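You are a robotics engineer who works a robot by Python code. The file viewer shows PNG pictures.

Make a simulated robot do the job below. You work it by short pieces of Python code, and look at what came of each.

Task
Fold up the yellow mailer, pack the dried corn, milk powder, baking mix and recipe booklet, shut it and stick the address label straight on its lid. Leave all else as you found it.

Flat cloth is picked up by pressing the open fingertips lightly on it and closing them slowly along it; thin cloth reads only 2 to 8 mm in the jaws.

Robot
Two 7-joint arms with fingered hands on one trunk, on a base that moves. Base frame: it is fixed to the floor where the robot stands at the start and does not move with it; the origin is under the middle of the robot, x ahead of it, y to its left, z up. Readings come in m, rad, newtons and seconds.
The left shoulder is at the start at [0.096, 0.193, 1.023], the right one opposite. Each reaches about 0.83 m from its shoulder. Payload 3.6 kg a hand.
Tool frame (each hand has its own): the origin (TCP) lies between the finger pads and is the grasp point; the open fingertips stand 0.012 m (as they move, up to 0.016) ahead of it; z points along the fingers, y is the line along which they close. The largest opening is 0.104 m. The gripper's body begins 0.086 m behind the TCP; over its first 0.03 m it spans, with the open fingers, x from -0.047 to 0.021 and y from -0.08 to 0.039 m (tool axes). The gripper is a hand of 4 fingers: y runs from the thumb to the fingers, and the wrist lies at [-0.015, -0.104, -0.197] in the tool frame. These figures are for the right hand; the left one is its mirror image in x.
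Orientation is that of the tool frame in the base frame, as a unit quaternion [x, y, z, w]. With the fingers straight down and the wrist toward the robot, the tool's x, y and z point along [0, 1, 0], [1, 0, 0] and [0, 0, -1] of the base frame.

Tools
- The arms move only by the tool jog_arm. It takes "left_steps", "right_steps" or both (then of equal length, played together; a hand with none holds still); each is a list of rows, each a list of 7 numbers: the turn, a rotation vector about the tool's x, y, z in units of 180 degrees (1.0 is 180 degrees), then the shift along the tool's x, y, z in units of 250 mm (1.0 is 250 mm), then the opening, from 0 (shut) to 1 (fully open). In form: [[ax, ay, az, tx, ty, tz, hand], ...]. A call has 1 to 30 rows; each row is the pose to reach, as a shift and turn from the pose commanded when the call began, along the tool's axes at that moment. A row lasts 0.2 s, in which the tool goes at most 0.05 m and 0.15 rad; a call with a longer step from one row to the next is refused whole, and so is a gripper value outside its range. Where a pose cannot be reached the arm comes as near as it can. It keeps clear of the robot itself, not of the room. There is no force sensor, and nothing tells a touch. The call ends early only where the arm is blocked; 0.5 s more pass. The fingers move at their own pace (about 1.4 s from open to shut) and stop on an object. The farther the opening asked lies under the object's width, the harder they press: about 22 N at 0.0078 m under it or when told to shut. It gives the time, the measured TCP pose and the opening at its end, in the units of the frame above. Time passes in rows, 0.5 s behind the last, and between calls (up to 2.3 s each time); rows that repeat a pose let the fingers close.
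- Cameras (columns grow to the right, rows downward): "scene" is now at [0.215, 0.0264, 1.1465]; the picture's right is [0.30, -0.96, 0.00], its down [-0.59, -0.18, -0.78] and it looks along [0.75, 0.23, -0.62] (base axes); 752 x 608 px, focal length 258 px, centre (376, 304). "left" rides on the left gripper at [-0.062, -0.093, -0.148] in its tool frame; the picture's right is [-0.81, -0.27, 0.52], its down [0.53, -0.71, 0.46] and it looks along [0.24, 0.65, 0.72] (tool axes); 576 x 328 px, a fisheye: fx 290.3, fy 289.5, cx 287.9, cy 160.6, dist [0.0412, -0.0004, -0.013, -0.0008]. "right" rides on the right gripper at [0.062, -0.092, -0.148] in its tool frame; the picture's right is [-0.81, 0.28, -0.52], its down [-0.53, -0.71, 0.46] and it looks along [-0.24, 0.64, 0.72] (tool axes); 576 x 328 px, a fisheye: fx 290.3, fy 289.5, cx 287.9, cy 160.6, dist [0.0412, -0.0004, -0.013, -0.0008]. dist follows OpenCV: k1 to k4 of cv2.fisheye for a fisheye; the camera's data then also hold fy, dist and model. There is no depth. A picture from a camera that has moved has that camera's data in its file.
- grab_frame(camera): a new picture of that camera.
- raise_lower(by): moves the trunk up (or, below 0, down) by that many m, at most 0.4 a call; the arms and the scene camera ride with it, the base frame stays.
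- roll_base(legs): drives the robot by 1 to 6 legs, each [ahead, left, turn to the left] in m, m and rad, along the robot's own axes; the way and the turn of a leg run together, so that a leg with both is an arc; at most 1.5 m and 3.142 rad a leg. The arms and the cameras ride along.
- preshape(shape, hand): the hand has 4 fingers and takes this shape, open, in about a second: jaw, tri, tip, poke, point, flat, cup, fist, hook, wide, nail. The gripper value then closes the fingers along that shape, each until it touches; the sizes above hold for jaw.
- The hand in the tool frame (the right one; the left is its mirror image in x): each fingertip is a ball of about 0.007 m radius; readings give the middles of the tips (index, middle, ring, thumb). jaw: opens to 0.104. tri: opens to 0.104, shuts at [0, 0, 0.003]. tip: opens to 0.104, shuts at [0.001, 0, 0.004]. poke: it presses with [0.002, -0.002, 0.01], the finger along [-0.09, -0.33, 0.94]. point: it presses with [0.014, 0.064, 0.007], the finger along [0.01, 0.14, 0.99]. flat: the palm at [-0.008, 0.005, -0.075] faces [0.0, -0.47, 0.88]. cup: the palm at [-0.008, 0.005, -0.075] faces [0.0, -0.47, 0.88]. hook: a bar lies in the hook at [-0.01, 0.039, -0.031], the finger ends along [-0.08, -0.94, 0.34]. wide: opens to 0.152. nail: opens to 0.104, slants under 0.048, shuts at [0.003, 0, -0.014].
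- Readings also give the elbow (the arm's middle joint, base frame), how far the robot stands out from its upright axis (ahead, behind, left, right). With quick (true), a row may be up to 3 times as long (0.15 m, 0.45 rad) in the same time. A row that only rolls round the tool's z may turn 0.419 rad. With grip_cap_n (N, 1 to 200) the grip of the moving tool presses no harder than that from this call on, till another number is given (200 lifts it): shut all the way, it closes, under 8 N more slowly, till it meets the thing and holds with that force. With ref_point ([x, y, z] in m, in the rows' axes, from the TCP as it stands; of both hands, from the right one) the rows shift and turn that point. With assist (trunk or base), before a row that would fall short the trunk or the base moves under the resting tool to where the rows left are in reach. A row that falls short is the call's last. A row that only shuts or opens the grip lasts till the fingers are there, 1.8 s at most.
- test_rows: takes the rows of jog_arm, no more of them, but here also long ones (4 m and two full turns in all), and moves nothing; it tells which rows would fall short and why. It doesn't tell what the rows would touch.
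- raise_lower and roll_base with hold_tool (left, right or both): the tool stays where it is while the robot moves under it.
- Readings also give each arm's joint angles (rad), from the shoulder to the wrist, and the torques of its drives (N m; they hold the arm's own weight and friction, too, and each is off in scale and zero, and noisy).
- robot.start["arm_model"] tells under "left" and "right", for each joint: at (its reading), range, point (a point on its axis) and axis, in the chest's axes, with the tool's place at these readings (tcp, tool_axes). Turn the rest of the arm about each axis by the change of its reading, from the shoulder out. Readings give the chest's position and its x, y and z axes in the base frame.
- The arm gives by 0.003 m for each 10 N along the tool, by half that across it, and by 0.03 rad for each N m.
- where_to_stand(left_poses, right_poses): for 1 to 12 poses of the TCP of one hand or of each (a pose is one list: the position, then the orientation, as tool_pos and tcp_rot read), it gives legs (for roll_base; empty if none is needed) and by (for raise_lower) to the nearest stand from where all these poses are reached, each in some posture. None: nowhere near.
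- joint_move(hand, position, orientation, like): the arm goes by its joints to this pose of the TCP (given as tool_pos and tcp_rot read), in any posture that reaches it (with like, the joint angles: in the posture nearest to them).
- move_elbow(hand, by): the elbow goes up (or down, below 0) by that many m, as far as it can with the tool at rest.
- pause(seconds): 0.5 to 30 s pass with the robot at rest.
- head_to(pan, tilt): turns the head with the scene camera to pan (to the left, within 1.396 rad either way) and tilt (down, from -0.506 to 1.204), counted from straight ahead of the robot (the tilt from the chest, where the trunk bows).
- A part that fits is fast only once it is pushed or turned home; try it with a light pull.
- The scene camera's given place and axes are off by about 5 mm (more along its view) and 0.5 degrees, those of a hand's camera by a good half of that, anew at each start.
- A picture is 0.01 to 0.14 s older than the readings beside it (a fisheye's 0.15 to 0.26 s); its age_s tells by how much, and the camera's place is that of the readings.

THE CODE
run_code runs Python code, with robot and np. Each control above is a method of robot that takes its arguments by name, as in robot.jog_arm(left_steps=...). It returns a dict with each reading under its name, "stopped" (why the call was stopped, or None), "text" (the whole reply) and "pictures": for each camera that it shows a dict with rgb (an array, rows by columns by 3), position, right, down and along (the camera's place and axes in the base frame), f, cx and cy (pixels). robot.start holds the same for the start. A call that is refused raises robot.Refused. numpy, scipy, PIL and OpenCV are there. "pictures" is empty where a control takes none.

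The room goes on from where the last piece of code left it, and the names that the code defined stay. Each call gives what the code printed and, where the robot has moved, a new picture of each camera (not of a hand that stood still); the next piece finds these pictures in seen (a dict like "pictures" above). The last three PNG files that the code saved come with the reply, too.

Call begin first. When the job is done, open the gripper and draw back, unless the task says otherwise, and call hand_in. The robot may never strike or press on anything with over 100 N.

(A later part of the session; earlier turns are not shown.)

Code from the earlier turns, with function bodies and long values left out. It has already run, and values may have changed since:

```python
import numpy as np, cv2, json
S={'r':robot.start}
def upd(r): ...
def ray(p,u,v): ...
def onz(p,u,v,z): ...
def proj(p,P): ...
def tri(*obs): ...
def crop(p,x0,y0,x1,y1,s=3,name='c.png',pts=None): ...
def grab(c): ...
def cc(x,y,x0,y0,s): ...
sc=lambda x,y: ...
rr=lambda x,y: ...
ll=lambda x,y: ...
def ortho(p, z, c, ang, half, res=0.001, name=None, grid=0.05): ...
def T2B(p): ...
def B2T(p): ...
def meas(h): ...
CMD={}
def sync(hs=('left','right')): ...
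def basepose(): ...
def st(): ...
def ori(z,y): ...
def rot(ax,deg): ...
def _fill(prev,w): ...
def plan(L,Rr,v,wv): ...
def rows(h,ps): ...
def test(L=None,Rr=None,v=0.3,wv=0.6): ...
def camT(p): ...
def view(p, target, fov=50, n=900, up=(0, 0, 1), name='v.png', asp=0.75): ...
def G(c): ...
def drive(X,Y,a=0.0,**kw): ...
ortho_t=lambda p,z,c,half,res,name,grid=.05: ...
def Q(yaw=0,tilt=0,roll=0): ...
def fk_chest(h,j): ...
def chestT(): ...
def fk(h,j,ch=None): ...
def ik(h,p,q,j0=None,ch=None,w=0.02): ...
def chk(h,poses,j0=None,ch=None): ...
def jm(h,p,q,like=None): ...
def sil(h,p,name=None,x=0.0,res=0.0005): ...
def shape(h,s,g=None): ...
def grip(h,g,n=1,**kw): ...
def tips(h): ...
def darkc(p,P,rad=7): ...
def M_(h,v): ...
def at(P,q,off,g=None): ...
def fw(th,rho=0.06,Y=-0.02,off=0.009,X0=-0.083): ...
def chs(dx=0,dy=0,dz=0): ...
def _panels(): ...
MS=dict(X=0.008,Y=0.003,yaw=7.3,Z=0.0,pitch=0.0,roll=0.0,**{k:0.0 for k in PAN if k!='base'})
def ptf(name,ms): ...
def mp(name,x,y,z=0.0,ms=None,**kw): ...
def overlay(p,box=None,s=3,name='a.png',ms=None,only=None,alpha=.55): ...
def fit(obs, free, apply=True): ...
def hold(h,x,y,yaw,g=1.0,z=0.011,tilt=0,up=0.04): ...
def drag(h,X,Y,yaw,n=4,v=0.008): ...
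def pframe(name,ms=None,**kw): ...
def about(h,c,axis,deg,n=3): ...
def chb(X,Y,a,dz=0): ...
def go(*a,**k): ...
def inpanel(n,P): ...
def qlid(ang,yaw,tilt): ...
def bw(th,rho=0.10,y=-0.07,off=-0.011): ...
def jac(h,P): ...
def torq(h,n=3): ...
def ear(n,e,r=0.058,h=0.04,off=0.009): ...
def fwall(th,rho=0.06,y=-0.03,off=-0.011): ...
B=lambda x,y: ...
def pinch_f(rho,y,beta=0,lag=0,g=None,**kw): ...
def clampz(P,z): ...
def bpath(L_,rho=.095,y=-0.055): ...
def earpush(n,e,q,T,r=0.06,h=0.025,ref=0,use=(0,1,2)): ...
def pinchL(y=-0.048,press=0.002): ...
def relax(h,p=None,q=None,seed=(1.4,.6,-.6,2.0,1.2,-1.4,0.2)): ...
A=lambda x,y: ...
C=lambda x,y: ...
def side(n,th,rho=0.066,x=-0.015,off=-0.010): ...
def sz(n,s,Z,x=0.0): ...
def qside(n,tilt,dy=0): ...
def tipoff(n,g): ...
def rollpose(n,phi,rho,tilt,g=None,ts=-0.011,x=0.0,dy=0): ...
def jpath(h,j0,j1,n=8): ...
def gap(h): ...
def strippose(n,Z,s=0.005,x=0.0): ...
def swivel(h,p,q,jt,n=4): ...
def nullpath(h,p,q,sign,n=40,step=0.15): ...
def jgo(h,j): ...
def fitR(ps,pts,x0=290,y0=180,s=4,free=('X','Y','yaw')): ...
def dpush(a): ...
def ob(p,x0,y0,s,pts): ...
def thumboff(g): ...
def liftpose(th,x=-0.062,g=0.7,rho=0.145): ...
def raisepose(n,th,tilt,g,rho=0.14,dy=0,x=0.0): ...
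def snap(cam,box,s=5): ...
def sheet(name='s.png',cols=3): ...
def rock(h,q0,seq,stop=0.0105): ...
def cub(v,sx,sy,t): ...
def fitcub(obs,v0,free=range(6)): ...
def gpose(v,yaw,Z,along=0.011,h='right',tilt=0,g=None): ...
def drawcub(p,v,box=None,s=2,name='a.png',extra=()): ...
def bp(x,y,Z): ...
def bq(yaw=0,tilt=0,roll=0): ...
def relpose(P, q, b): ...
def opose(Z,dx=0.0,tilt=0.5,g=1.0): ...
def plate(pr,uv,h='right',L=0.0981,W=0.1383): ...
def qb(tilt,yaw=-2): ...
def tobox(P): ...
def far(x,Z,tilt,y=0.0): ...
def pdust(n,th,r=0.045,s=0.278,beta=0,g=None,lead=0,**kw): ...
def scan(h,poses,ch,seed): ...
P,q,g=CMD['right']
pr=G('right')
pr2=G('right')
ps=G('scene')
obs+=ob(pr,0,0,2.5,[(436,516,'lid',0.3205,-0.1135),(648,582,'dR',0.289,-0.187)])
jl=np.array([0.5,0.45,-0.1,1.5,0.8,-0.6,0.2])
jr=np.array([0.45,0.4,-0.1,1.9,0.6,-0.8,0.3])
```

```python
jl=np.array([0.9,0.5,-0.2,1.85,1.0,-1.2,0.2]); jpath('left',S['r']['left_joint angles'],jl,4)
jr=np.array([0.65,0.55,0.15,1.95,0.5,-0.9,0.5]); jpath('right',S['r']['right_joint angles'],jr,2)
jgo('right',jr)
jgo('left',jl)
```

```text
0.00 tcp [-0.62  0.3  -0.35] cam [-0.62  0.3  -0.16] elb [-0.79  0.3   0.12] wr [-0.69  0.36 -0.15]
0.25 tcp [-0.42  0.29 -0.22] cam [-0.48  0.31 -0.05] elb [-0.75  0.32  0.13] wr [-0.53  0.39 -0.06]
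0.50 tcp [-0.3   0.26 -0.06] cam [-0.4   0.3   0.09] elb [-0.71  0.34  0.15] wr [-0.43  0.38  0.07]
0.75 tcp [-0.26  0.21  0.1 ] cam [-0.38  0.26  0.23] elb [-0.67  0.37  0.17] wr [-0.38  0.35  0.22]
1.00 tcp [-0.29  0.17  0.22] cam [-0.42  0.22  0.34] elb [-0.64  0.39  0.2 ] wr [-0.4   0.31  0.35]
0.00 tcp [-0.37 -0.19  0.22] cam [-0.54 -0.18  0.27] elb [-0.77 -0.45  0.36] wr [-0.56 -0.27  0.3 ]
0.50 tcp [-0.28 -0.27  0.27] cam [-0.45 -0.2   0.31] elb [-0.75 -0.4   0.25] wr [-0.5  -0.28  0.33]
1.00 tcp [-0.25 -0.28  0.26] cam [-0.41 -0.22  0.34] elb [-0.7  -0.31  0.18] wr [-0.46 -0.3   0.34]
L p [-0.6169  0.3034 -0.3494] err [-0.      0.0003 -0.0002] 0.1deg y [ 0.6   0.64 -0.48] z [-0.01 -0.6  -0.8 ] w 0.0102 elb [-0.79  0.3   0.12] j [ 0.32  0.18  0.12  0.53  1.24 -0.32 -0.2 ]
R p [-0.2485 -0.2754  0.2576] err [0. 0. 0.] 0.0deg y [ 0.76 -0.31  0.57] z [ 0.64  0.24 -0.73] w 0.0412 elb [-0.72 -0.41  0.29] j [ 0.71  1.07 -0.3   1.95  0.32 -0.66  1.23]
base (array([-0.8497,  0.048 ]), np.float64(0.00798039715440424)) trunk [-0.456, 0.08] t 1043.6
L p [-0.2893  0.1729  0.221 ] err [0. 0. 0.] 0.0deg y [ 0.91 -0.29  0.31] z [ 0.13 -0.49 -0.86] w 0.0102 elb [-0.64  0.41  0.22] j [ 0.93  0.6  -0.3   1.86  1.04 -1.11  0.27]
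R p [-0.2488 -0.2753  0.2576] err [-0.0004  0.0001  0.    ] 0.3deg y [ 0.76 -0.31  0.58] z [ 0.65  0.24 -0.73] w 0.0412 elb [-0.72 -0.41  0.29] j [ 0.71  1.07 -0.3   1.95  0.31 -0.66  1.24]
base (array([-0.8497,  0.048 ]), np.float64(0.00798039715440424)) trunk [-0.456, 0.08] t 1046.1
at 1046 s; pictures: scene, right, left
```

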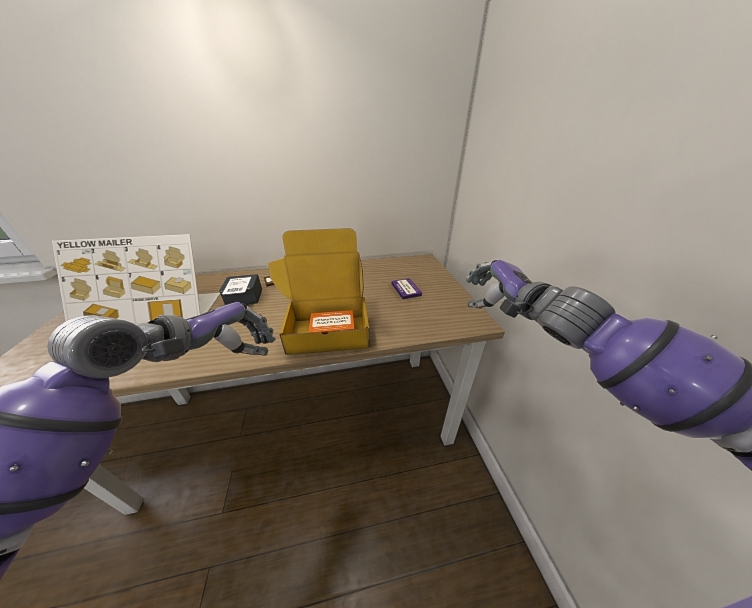

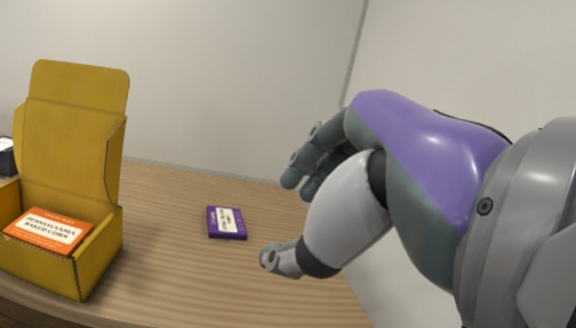

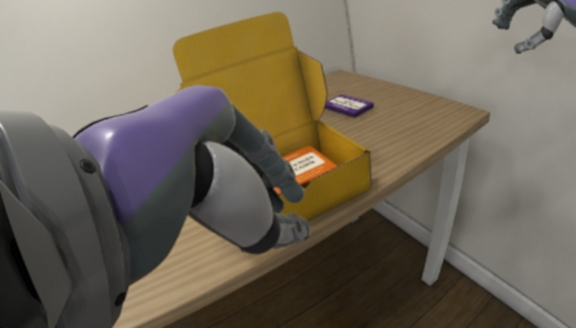

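```python
go(L=[((-0.38,0.36,0.25),Q(-40,30),0.45)],Rr=[((-0.31,-0.27,0.20),Q(0,35),0.4)],v=0.025,wv=0.12,show=False)
drive(-0.515,0.01,np.radians(5))
P,q,_=pdust('dL',-31,beta=55,s=0.272,lead=6)
pre=(P-q.apply([0,0,0.07]),q,0.45); print(tobox(pre[0]),pre[0]+q.apply([0.015,-0.104,-0.197]))
test(L=[pre,(P,q,0.45)]+[pdust('dL',t,beta=55,s=0.272,lead=8,g=0) for t in (0,20,40,60,80,95,112)])
```

```text
L p [-0.0676  0.3531  0.247 ] err [0. 0. 0.] 0.0deg y [ 0.7  -0.51  0.5 ] z [ 0.4  -0.29 -0.87] w 0.0467 elb [-0.48  0.46  0.25] j [ 0.35  0.94  0.36  1.96  1.66 -1.04 -0.6 ]
R p [ 0.0459 -0.2682  0.2008] err [0. 0. 0.] 0.0deg y [0.82 0.05 0.57] z [ 0.57  0.04 -0.82] w 0.0412 elb [-0.39 -0.46  0.31] j [ 0.46  1.2  -0.29  2.13  0.1  -0.7   1.15]
base (array([-0.5177,  0.0115]), np.float64(0.0809803971544042)) trunk [-0.456, 0.08] t 1051.3
[0.1476 0.204  0.2286] [0.1439 0.4458 0.3311]
left hand would fall short: row 2, 3, 4 (row 2: the arm is stretched; short by 0.052 m and 0.262 rad; another posture of the arm reaches the last pose; with assist the robot looks for a place from which the rows are in reach)
left fingertips at the last pose, as now bent (base frame): [[0.609, 0.152, 1.003], [0.605, 0.142, 0.991], [0.599, 0.131, 0.98], [0.665, 0.124, 0.996]]
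at 1051 s; pictures: scene, right, left
```

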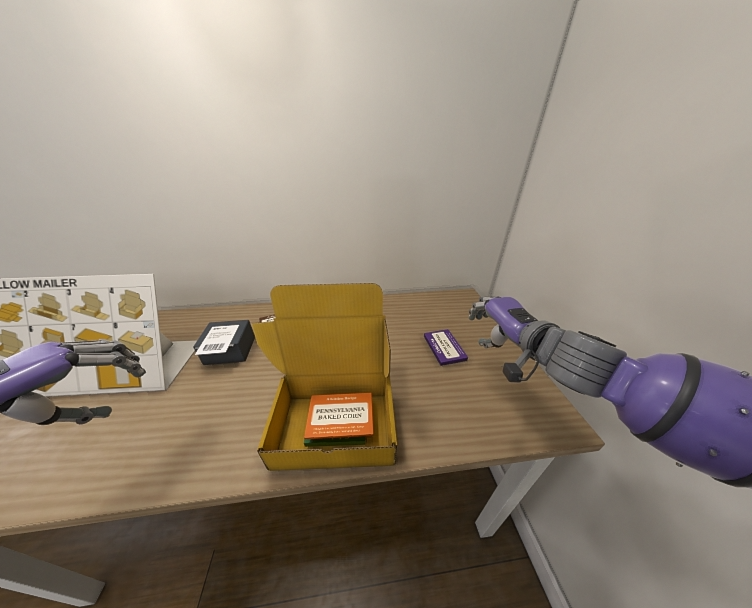

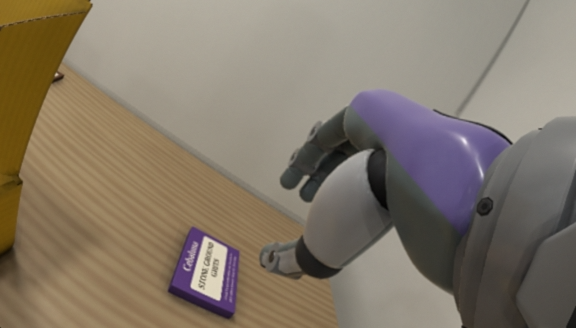

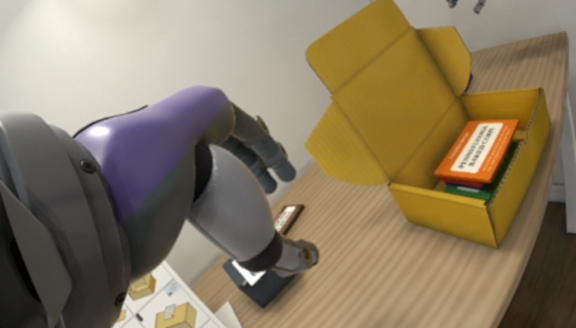

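```python
ps=G('scene'); pl=G('left'); overlay(ps,(220,250,480,510),4,'a.png'); overlay(pl,(250,0,576,300),3.5,'b.png')
P,q,_=pdust('dL',-24,beta=55,s=0.272,lead=22)
pre=(P-q.apply([0,0,0.065]),q,0.6); print(tobox(pre[0]),pre[0]+q.apply([0.015,-0.104,-0.197]))
test(L=[pre,(P,q,0.6)]+[pdust('dL',t,beta=55,s=0.272,lead=8,g=0) for t in (-10,20,40,60,80,95,112)])
```

```text
[0.1202 0.2078 0.2286] [0.0401 0.4332 0.3393]
every row is in reach
left fingertips at the last pose, as now bent (base frame): [[0.609, 0.152, 1.003], [0.605, 0.142, 0.991], [0.599, 0.131, 0.98], [0.665, 0.124, 0.996]]
at 1051 s; pictures: scene, a.png, b.png
```

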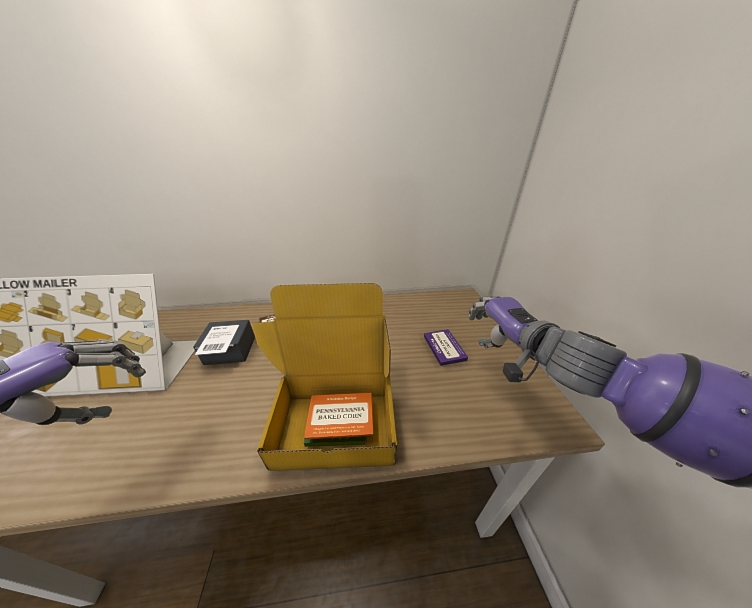

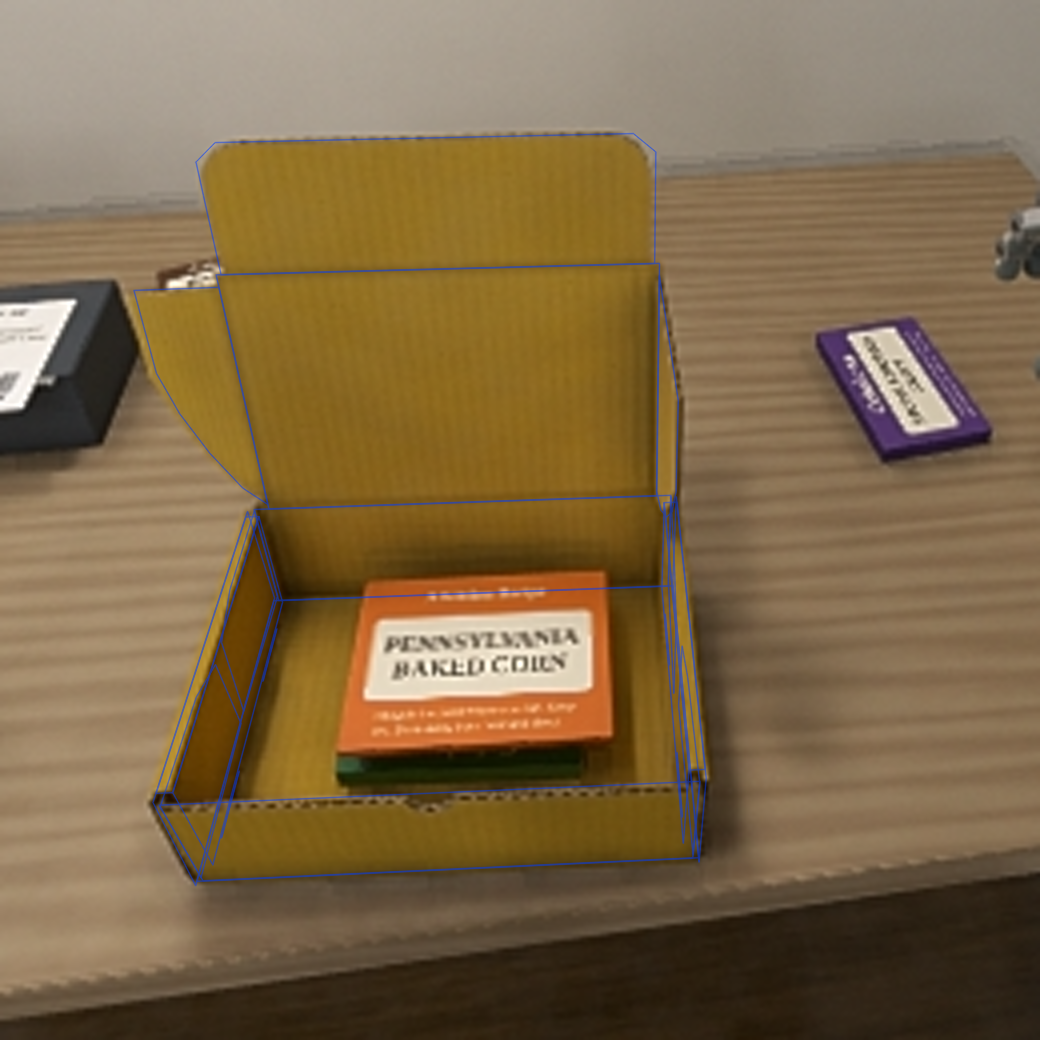

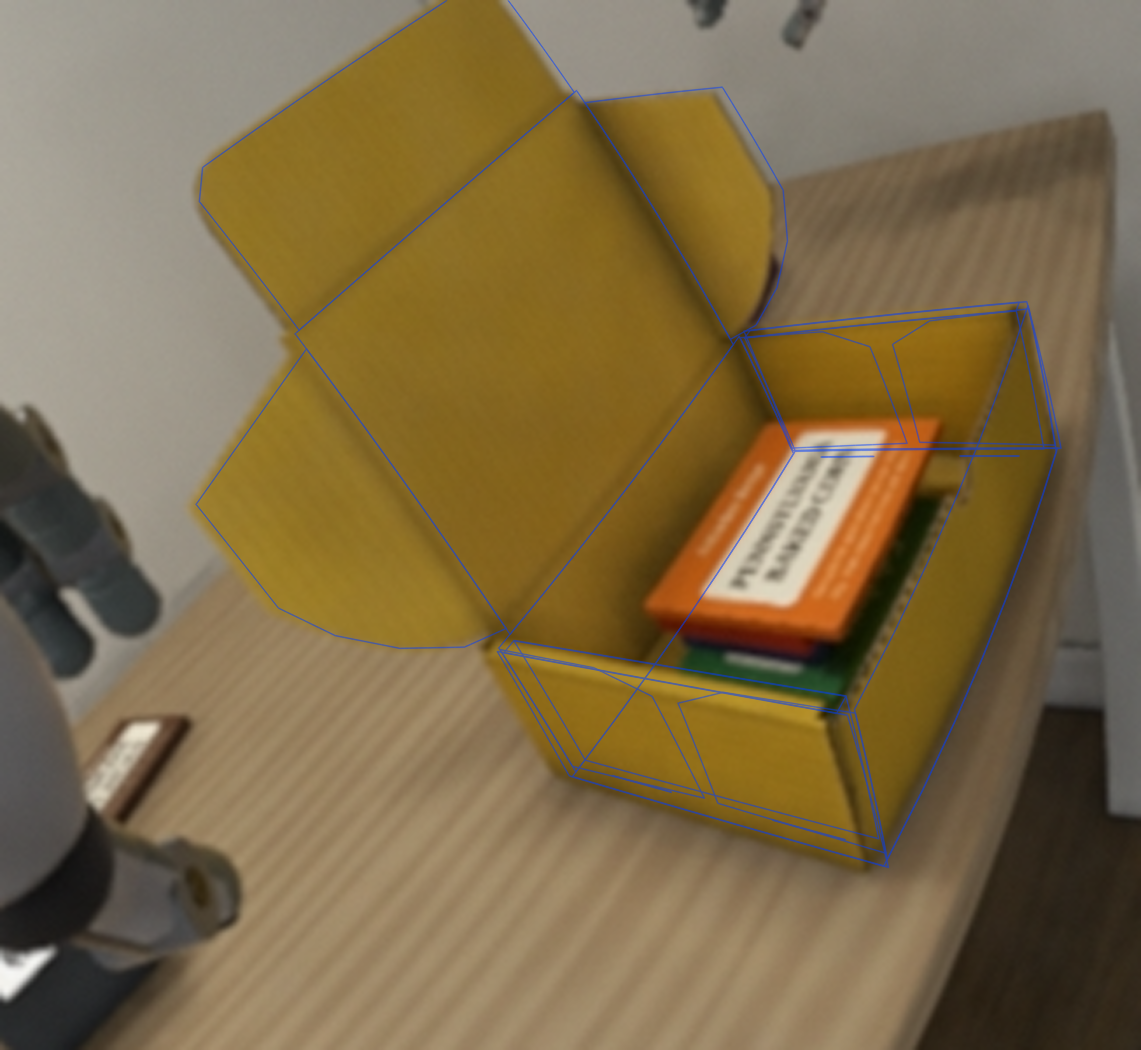

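```python
go(L=[(pre[0]-q.apply([0,0,0.025])+[-0.02,0,0],q,0.6),pre],v=0.02,wv=0.1)
pl=G('left'); overlay(pl,None,2,'a.png')
go(L=[(P,q,0.55)],v=0.01)
pl=G('left'); overlay(pl,None,2,'b.png');
```

```text
L p [0.111  0.2533 0.2285] err [-0.0019 -0.0001 -0.0001] 0.2deg y [ 0.99 -0.12 -0.11] z [-0.16 -0.81 -0.56] w 0.0624 elb [-0.24  0.37  0.3 ] j [ 1.4   0.53 -0.4   0.86  1.57 -1.33  0.11]
R p [ 0.0458 -0.2681  0.2007] err [-0.0001  0.0001 -0.0001] 0.0deg y [0.82 0.05 0.57] z [ 0.57  0.04 -0.82] w 0.0412 elb [-0.39 -0.46  0.31] j [ 0.46  1.2  -0.3   2.13  0.1  -0.7   1.15]
base (array([-0.5177,  0.0115]), np.float64(0.0809803971544042)) trunk [-0.456, 0.08] t 1054.5
L p [0.1018 0.2    0.1915] err [-0.0011 -0.0008 -0.0003] 0.2deg y [ 0.99 -0.11 -0.1 ] z [-0.15 -0.81 -0.57] w 0.0575 elb [-0.26  0.36  0.27] j [ 1.26  0.49 -0.41  1.04  1.52 -1.22  0.2 ]
R p [ 0.0457 -0.2681  0.2009] err [-0.0002  0.0001  0.0001] 0.0deg y [0.82 0.05 0.57] z [ 0.57  0.04 -0.82] w 0.0412 elb [-0.39 -0.46  0.31] j [ 0.46  1.2  -0.3   2.13  0.1  -0.7   1.15]
base (array([-0.5177,  0.0115]), np.float64(0.0809803971544042)) trunk [-0.456, 0.08] t 1056.3
at 1056 s; pictures: scene, left, a.png, b.png
```

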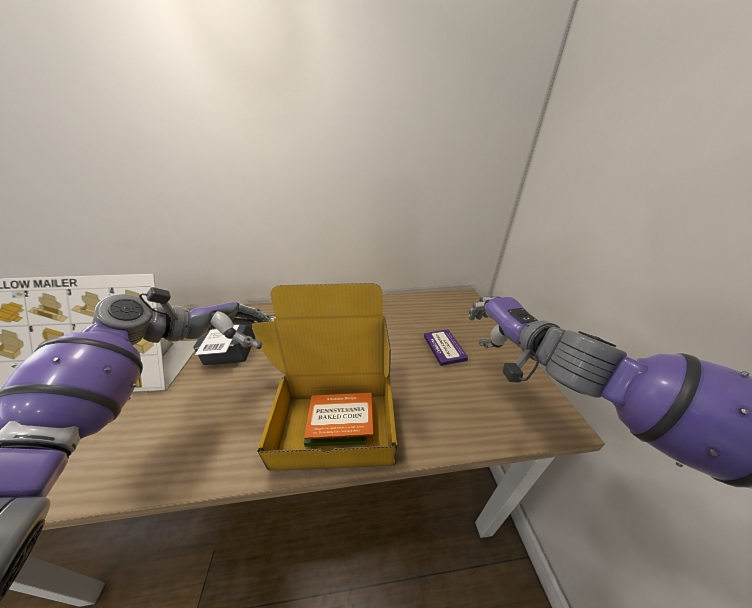

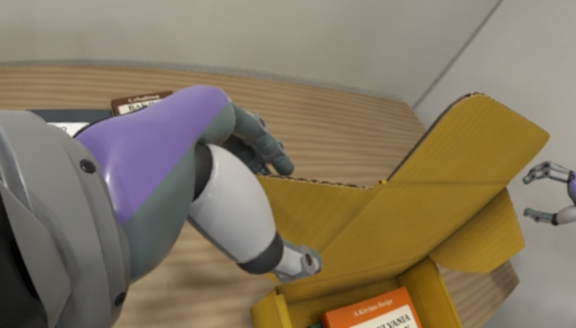

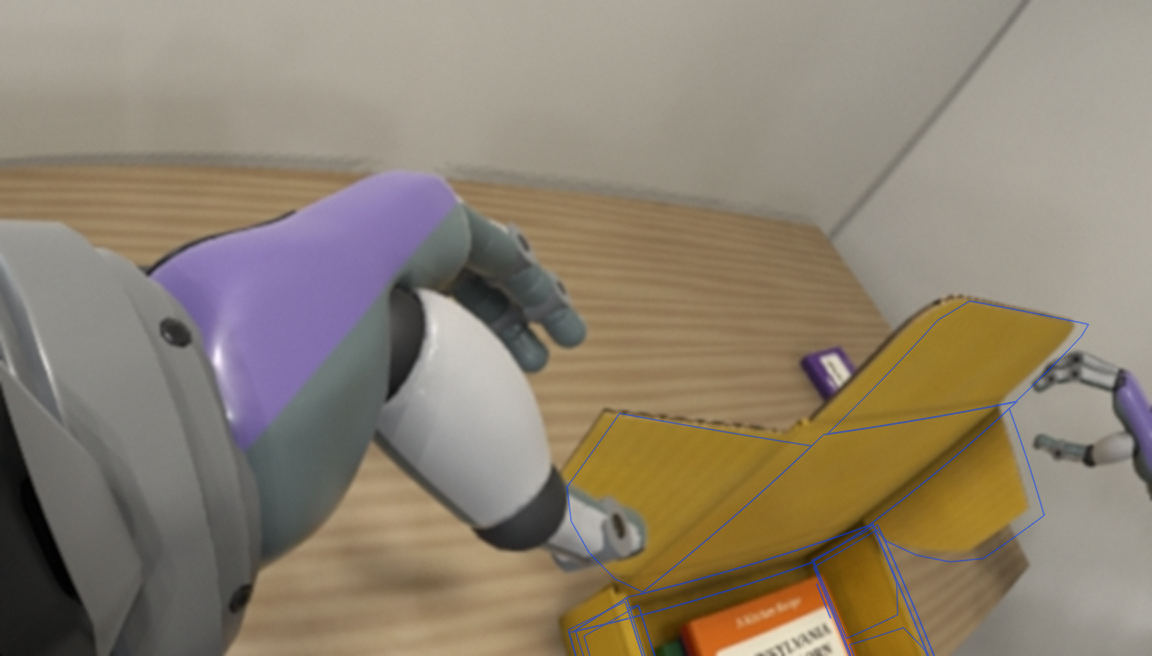

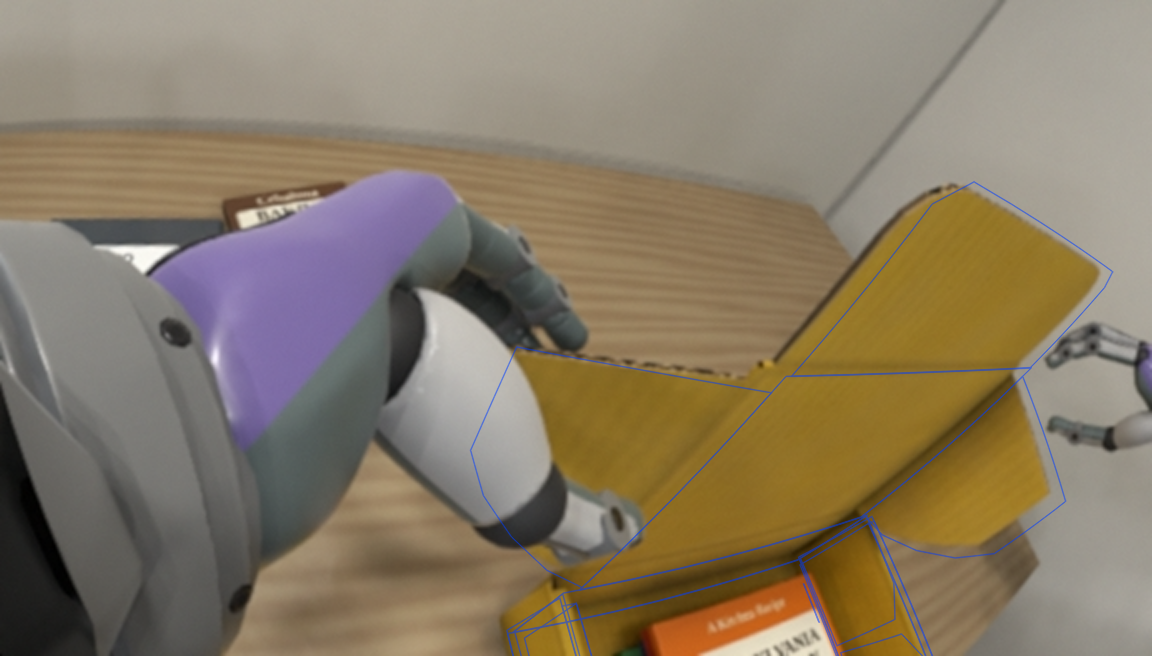

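```python
go(L=[pdust('dL',t,beta=55,s=0.272,lead=l,g=g) for t,l,g in ((-22,20,0.4),(-18,16,0.3),(-14,12,0.2),(-12,10,0.1))],v=0.01,show=False,grip_cap_n=18)
print(grip('left',0.0,2,grip_cap_n=18))
pl=G('left'); overlay(pl,None,2,'c.png',ms=dict(MS,dL=-12))
go(L=[pdust('dL',t,beta=55,s=0.272,lead=l,g=0) for t,l in ((-2,9),(8,8),(18,8),(28,8),(37,8),(45,8))],v=0.008,wv=0.06)
MS['dL']=45
pl=G('left'); overlay(pl,None,2,'b.png')
ps=G('scene'); overlay(ps,(220,250,480,510),4,'a.png');
```

```text
0.0084
L p [0.05   0.1969 0.1967] err [-0.0024  0.0014 -0.0005] 0.3deg y [ 0.66  0.75 -0.06] z [ 0.55 -0.54 -0.64] w 0.0072 elb [-0.35  0.36  0.19] j [ 0.8   0.52 -0.42  2.06  0.21 -1.29  1.71]
R p [ 0.0457 -0.2679  0.2009] err [-0.0002  0.0003  0.0001] 0.0deg y [0.82 0.05 0.57] z [ 0.57  0.04 -0.82] w 0.0412 elb [-0.39 -0.46  0.31] j [ 0.46  1.2  -0.3   2.13  0.1  -0.7   1.15]
base (array([-0.5177,  0.0115]), np.float64(0.0809803971544042)) trunk [-0.456, 0.08] t 1062.8
at 1063 s; pictures: scene, left, c.png, b.png, a.png
```

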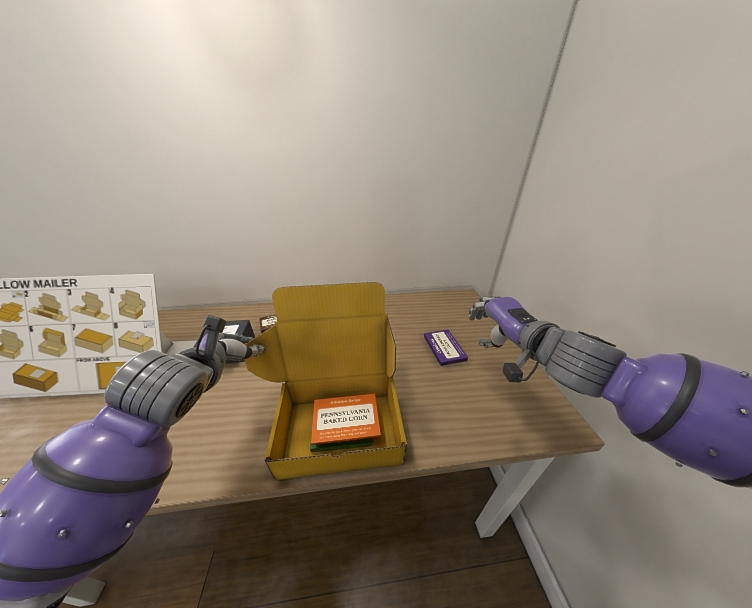

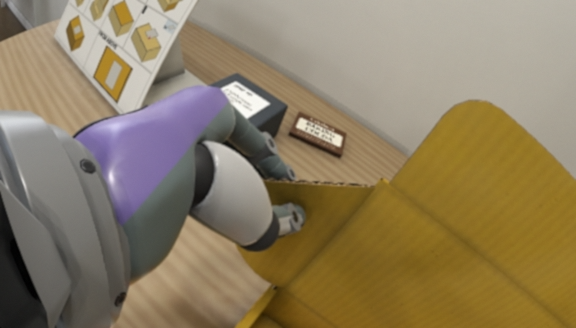

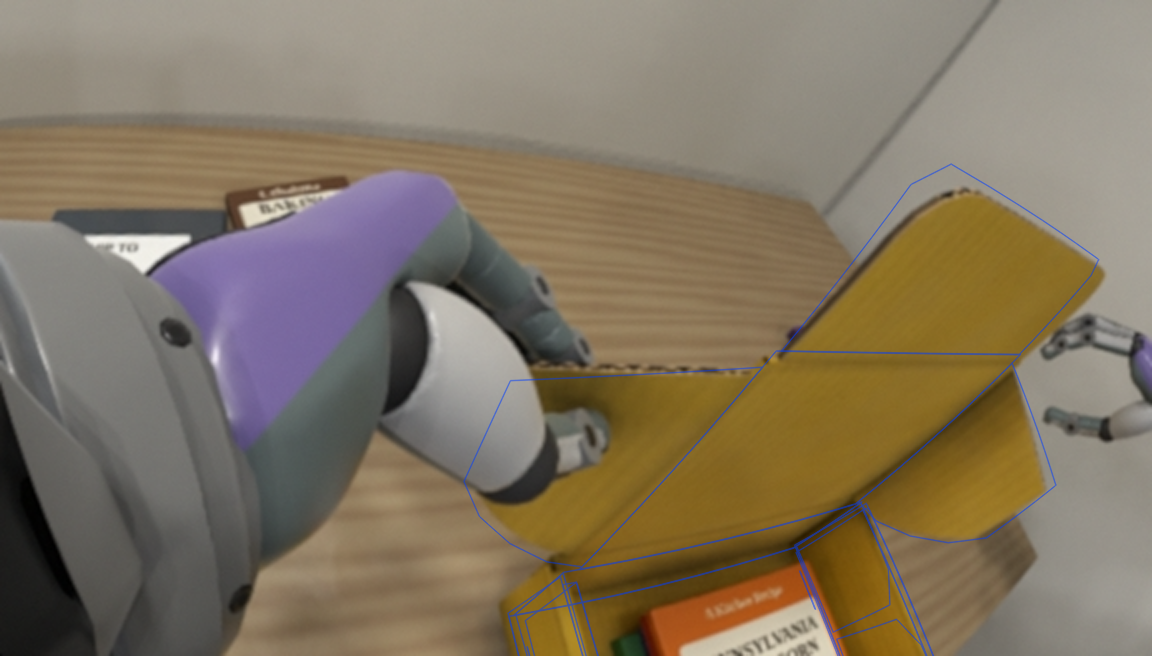

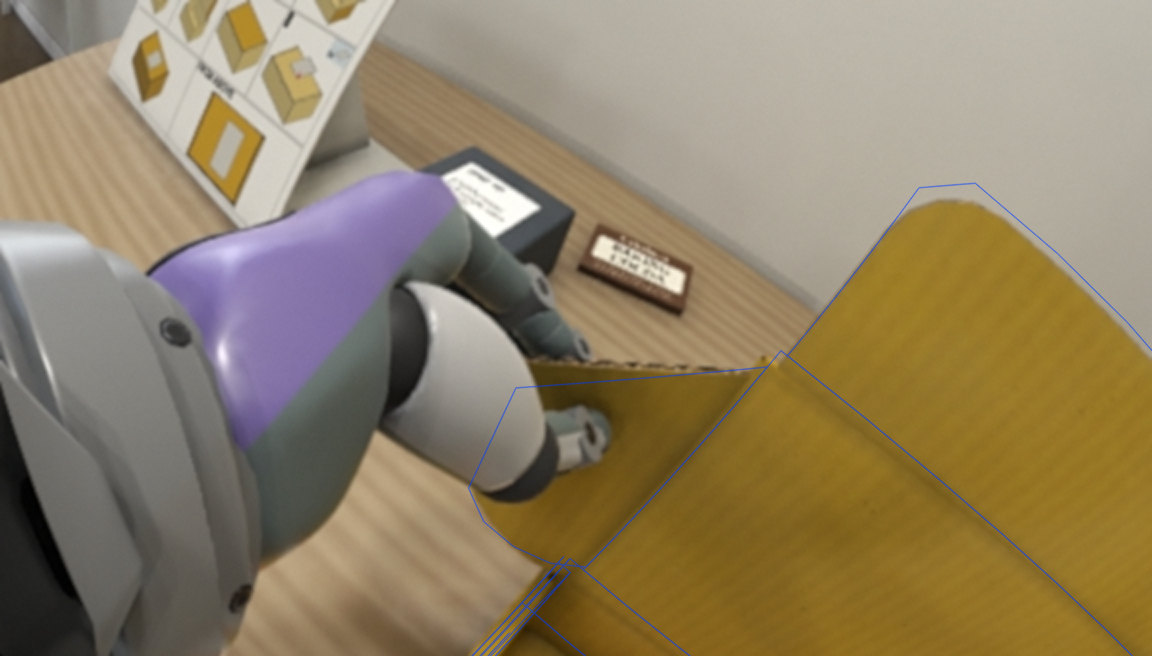

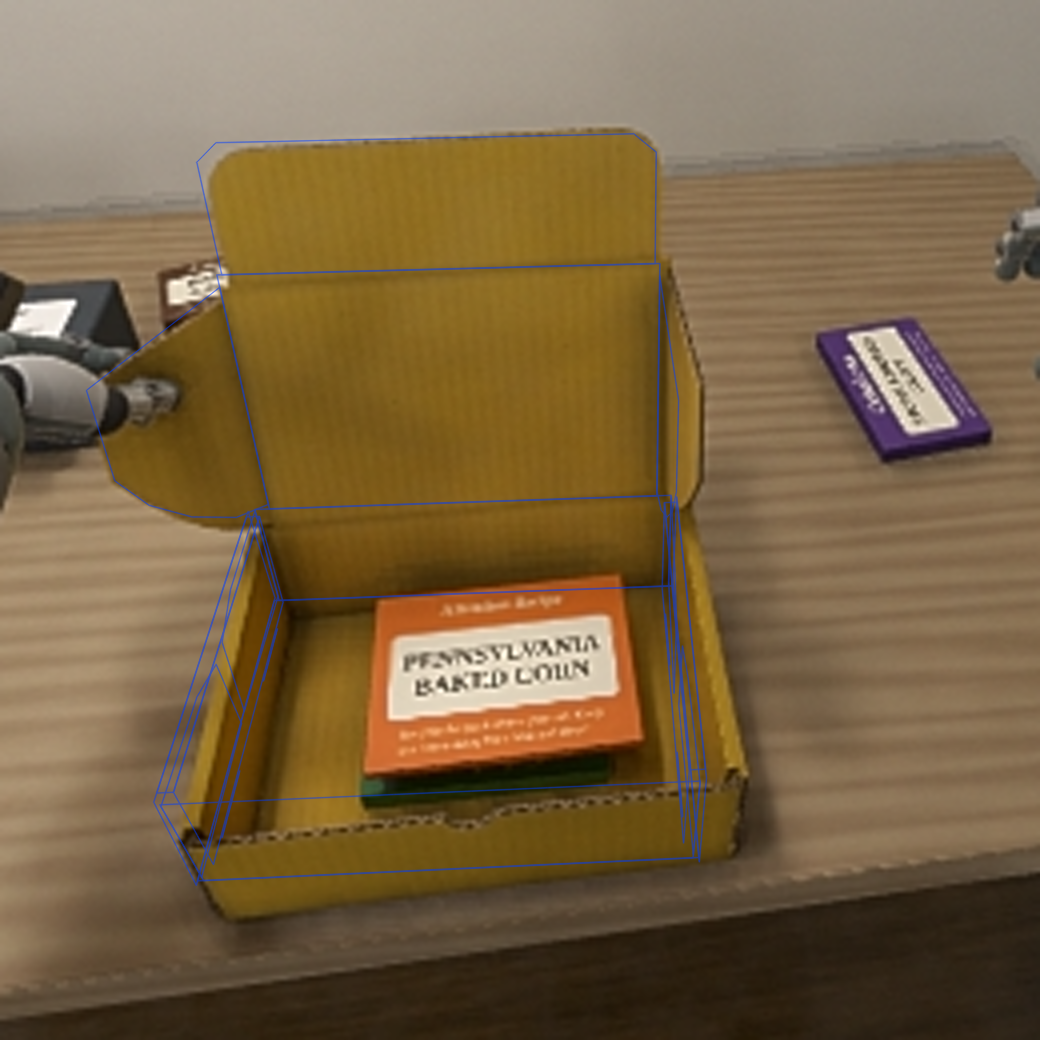

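```python
obs=ob(ps,220,250,4,[(228,919,'base',-0.08,0.124),(733,854,'base',-0.08,-0.124),(225,277,'lid',0.3205,0.1135),(669,259,'lid',0.3205,-0.1135),(88,392,'dL',0.289,0.187),(701,380,'dR',0.289,-0.187),(185,845,'f',-0.1612,0.122),(744,781,'f',-0.1612,-0.122)])
obs+=ob(pl,0,0,2,[(764,358,'lid',0.3205,0.1135)])
fit(obs,['X','Y','yaw','lid','dL','dR'])
print(S['r']['left_fingertips'])
P,q=meas('left'); M,t=ptf('dL',MS); print(M.T@(P-t), (M.T@q.as_matrix()).round(2))
```

```text
{'X': -0.0334, 'Y': 0.0472, 'yaw': 0.2748, 'lid': -8.6361, 'dL': 42.7394, 'dR': 82.4248} res [-1.7  1.  -1.6 -0.2 -2.5  1.5 -3.3 -2.2 -1.2  1.6 -0.4 -2.4 -0.4  0.9 -2.6 -1.   3.9  1.9]
[[-0.0053, 0.0069, 0.0024], [0.011, 0.0109, 0.0041], [0.0266, 0.0146, 0.0004], [-0.0009, -0.0046, -0.0006]]
[ 0.272   0.1554 -0.0074] [[-0.85  0.07 -0.52]
 [ 0.52  0.1  -0.85]
 [-0.01 -0.99 -0.12]]
at 1063 s; pictures: none, as the robot has not moved
```

```python
def crease(n):
    sg=1 if n=='dL' else -1
    a=mp('lid',0.272,sg*0.1135); ax=pframe('lid')[:,0]*sg
    return a,ax
a,ax=crease('dL')
a=a+np.array([0.002,0,0])
go(L=about('left',a,ax,35,5),v=0.008,wv=0.06)
MS['dL']+=35
pl=G('left'); overlay(pl,None,2,'b.png')
ps=G('scene'); overlay(ps,(220,250,480,510),4,'a.png'); print(S['r']['left_fingertips'])
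```

```text
L p [0.037  0.1768 0.2023] err [-0.0003  0.0006  0.002 ] 0.4deg y [0.13 0.99 0.04] z [ 0.73 -0.06 -0.68] w 0.0074 elb [-0.31  0.26  0.17] j [ 0.91  0.19 -0.68  1.97 -0.53 -1.85  2.02]
R p [ 0.0458 -0.2681  0.2007] err [-0.0001  0.0001 -0.0001] 0.0deg y [0.82 0.05 0.57] z [ 0.57  0.04 -0.82] w 0.0412 elb [-0.39 -0.46  0.31] j [ 0.46  1.2  -0.29  2.13  0.1  -0.7   1.15]
base (array([-0.5177,  0.0115]), np.float64(0.0809803971544042)) trunk [-0.456, 0.08] t 1066.2
[[-0.0053, 0.0069, 0.0024], [0.0103, 0.0088, 0.0045], [0.027, 0.0146, 0.0008], [-0.0005, -0.0045, 0.0013]]
at 1066 s; pictures: scene, left, b.png, a.png
```

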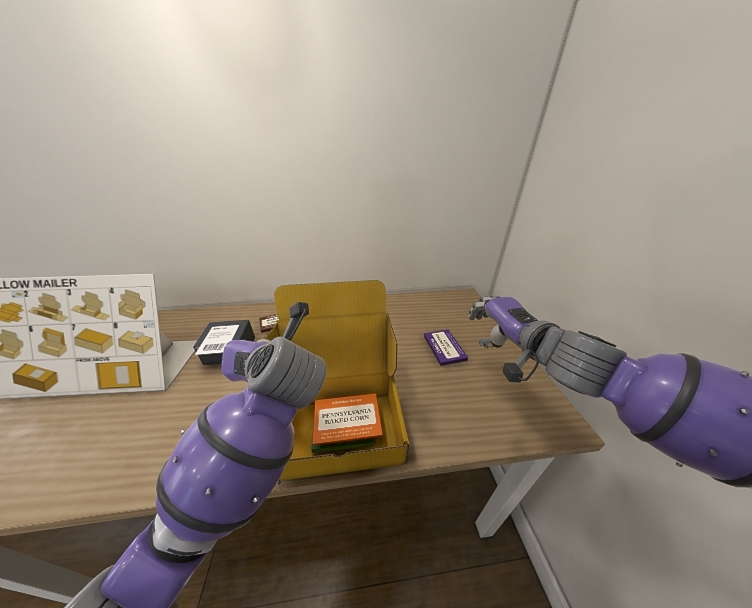

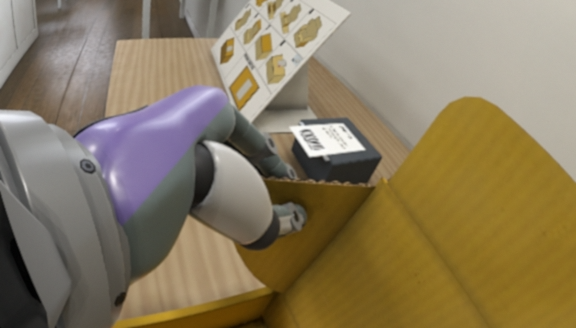

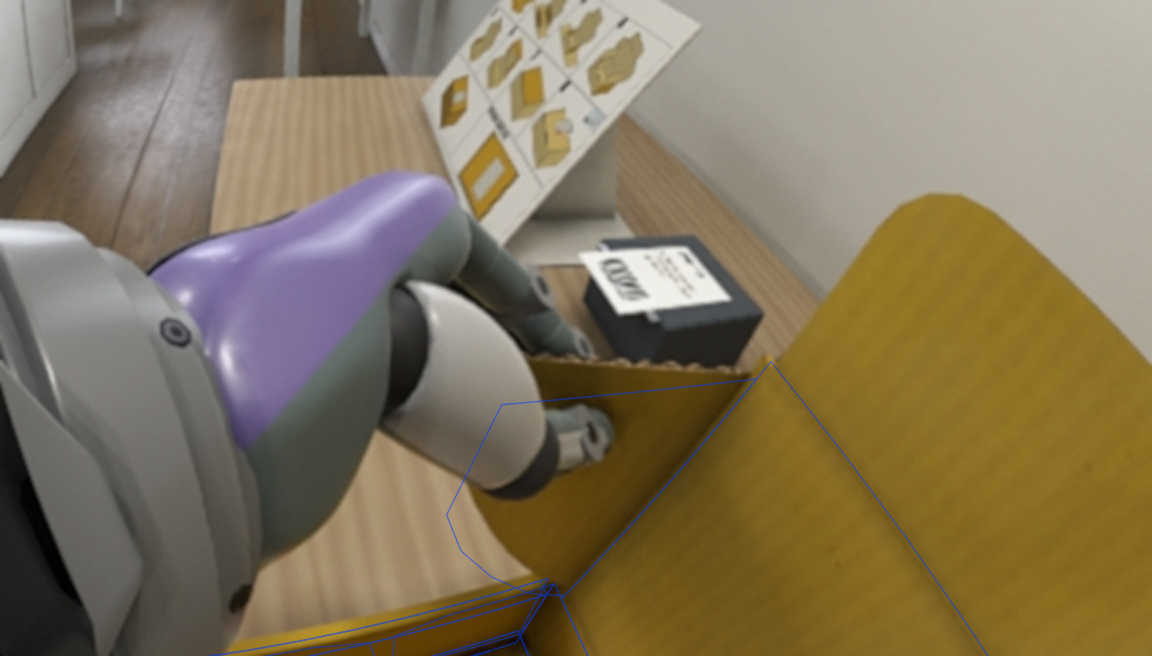

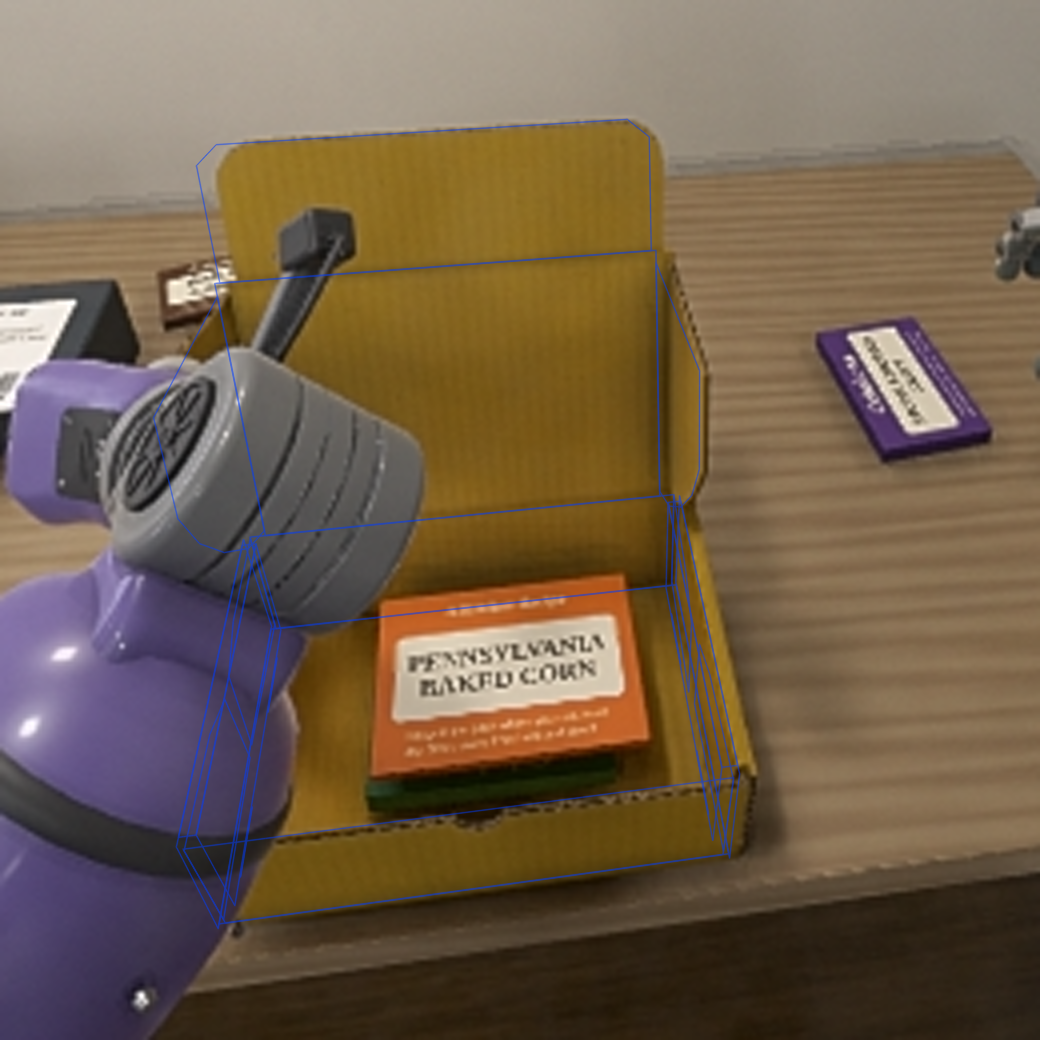

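```python
def edgefit(p,uv,n,rng):
    sg=1 if n=='dL' else -1; out=[]
    for th in rng:
        E=proj(p,np.linspace(mp(n,0.313,sg*0.1135,**{n:th}),mp(n,0.289,sg*0.187,**{n:th}),200))
        out.append(np.mean([np.min(np.linalg.norm(E-u,axis=1)) for u in uv]))
    i=int(np.argmin(out)); return rng[i],out[i]
print(edgefit(pl,[cc(540,358,0,0,2),cc(640,365,0,0,2)],'dL',np.arange(50,90,1.)))
a,ax=crease('dL'); a=a+np.array([0.003,-0.002,0])
W_=about('left',a,ax,45,6)
test(L=W_)
j=S['r']['left_joint angles']
for b in [(-0.5177,0.0115,4.6),(-0.50,-0.05,15),(-0.48,-0.08,22),(-0.52,-0.05,10)]:
    o=scan('left',[CMD['left']]+W_,chb(*b),j)
    print(b,' '.join('%.3f/%.2f'%(x[0],x[2]) for x in o),o[-1][3].round(2),o[-1][4].round(2))
P,q=W_[-1][:2]
for n,o in dict(cam=[-0.062,-0.092,-0.148],wr=[0.015,-0.104,-0.197],thb=[0,-0.05,-0.07],th=[0,-0.008,0.003]).items(): print(n,tobox(P+q.apply(o)).round(3))
print(tobox(mp('t',0.394,0)))
```

```text
(np.float64(62.0), np.float64(0.8637830077590338))
left hand would fall short: row 6 (row 6: joint 2, 6 at its end (1 is at the shoulder); short by 0.004 m and 0.105 rad; another posture of the arm reaches the last pose; with assist the robot looks for a place from which the rows are in reach)
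left fingertips at the last pose, as now bent (base frame): [[0.632, 0.136, 1.007], [0.626, 0.128, 0.994], [0.616, 0.116, 0.984], [0.642, 0.13, 1.001]]
(-0.5177, 0.0115, 4.6) 0.000/0.16 0.000/0.06 0.000/0.01 0.000/0.01 0.000/0.01 0.000/0.01 0.010/0.01 [ 1.03 -0.39 -0.43  1.19 -1.32 -2.    2.32] [-0.28  0.09  0.21]
(-0.5, -0.05, 15) 0.000/0.27 0.000/0.17 0.000/0.08 0.000/0.01 0.000/0.01 0.000/0.01 0.004/0.01 [ 1.04 -0.39 -0.56  1.19 -1.22 -2.    2.3 ] [-0.28  0.07  0.22]
(-0.48, -0.08, 22) 0.000/0.33 0.000/0.23 0.000/0.13 0.000/0.05 0.000/0.01 0.000/0.01 0.003/0.01 [ 1.03 -0.39 -0.67  1.22 -1.15 -2.    2.28] [-0.28  0.06  0.21]
(-0.52, -0.05, 10) 0.000/0.27 0.000/0.17 0.000/0.08 0.000/0.01 0.000/0.01 0.000/0.01 0.000/0.01 [ 1.1  -0.38 -0.43  1.12 -1.25 -2.    2.31] [-0.27  0.06  0.23]
cam [ 0.084 -0.042  0.323]
wr [ 0.019 -0.1    0.295]
thb [0.063 0.018 0.235]
th [0.077 0.091 0.197]
[ 0.1313 -0.      0.3116]
at 1066 s; pictures: scene
```

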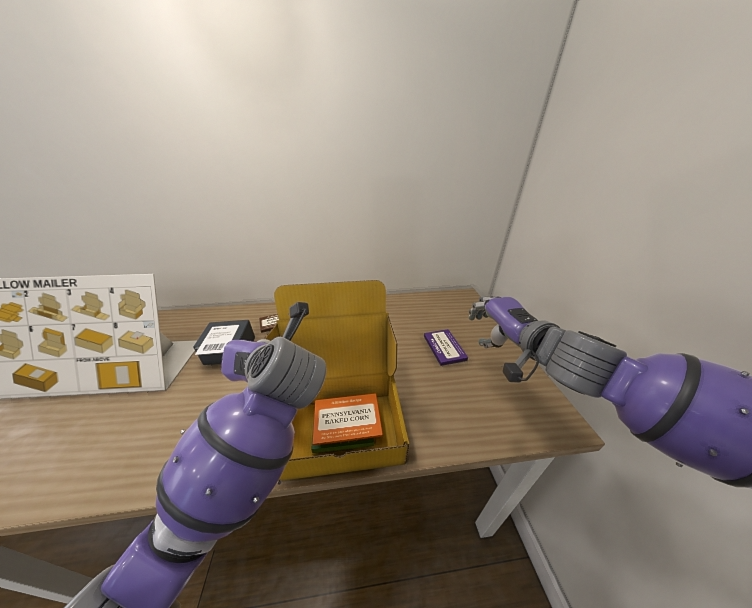

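```python
go(L=about('left',a,ax,-24,4),v=0.008,wv=0.06,show=False)
grip('left',0.45)
P,q,g=CMD['left']
go(L=[(P-q.apply([0,0,0.06]),q,0.45)],v=0.012)
pl=G('left'); overlay(pl,None,2.5,'b.png',ms=dict(MS,dL=42))
ps=G('scene'); overlay(ps,(220,250,480,510),4,'a.png',ms=dict(MS,dL=42));
```

```text
L p [0.0073 0.2142 0.2379] err [-0.0018 -0.0006  0.0001] 0.1deg y [ 0.51  0.86 -0.04] z [ 0.64 -0.4  -0.66] w 0.0461 elb [-0.35  0.36  0.18] j [ 0.8   0.5  -0.4   2.28  0.05 -1.62  1.81]
R p [ 0.0457 -0.2681  0.2008] err [-0.0002  0.0001  0.    ] 0.0deg y [0.82 0.05 0.57] z [ 0.57  0.04 -0.82] w 0.0412 elb [-0.39 -0.46  0.31] j [ 0.46  1.2  -0.3   2.13  0.1  -0.7   1.15]
base (array([-0.5177,  0.0115]), np.float64(0.0809803971544042)) trunk [-0.456, 0.08] t 1071.3
at 1071 s; pictures: scene, left, b.png, a.png
```

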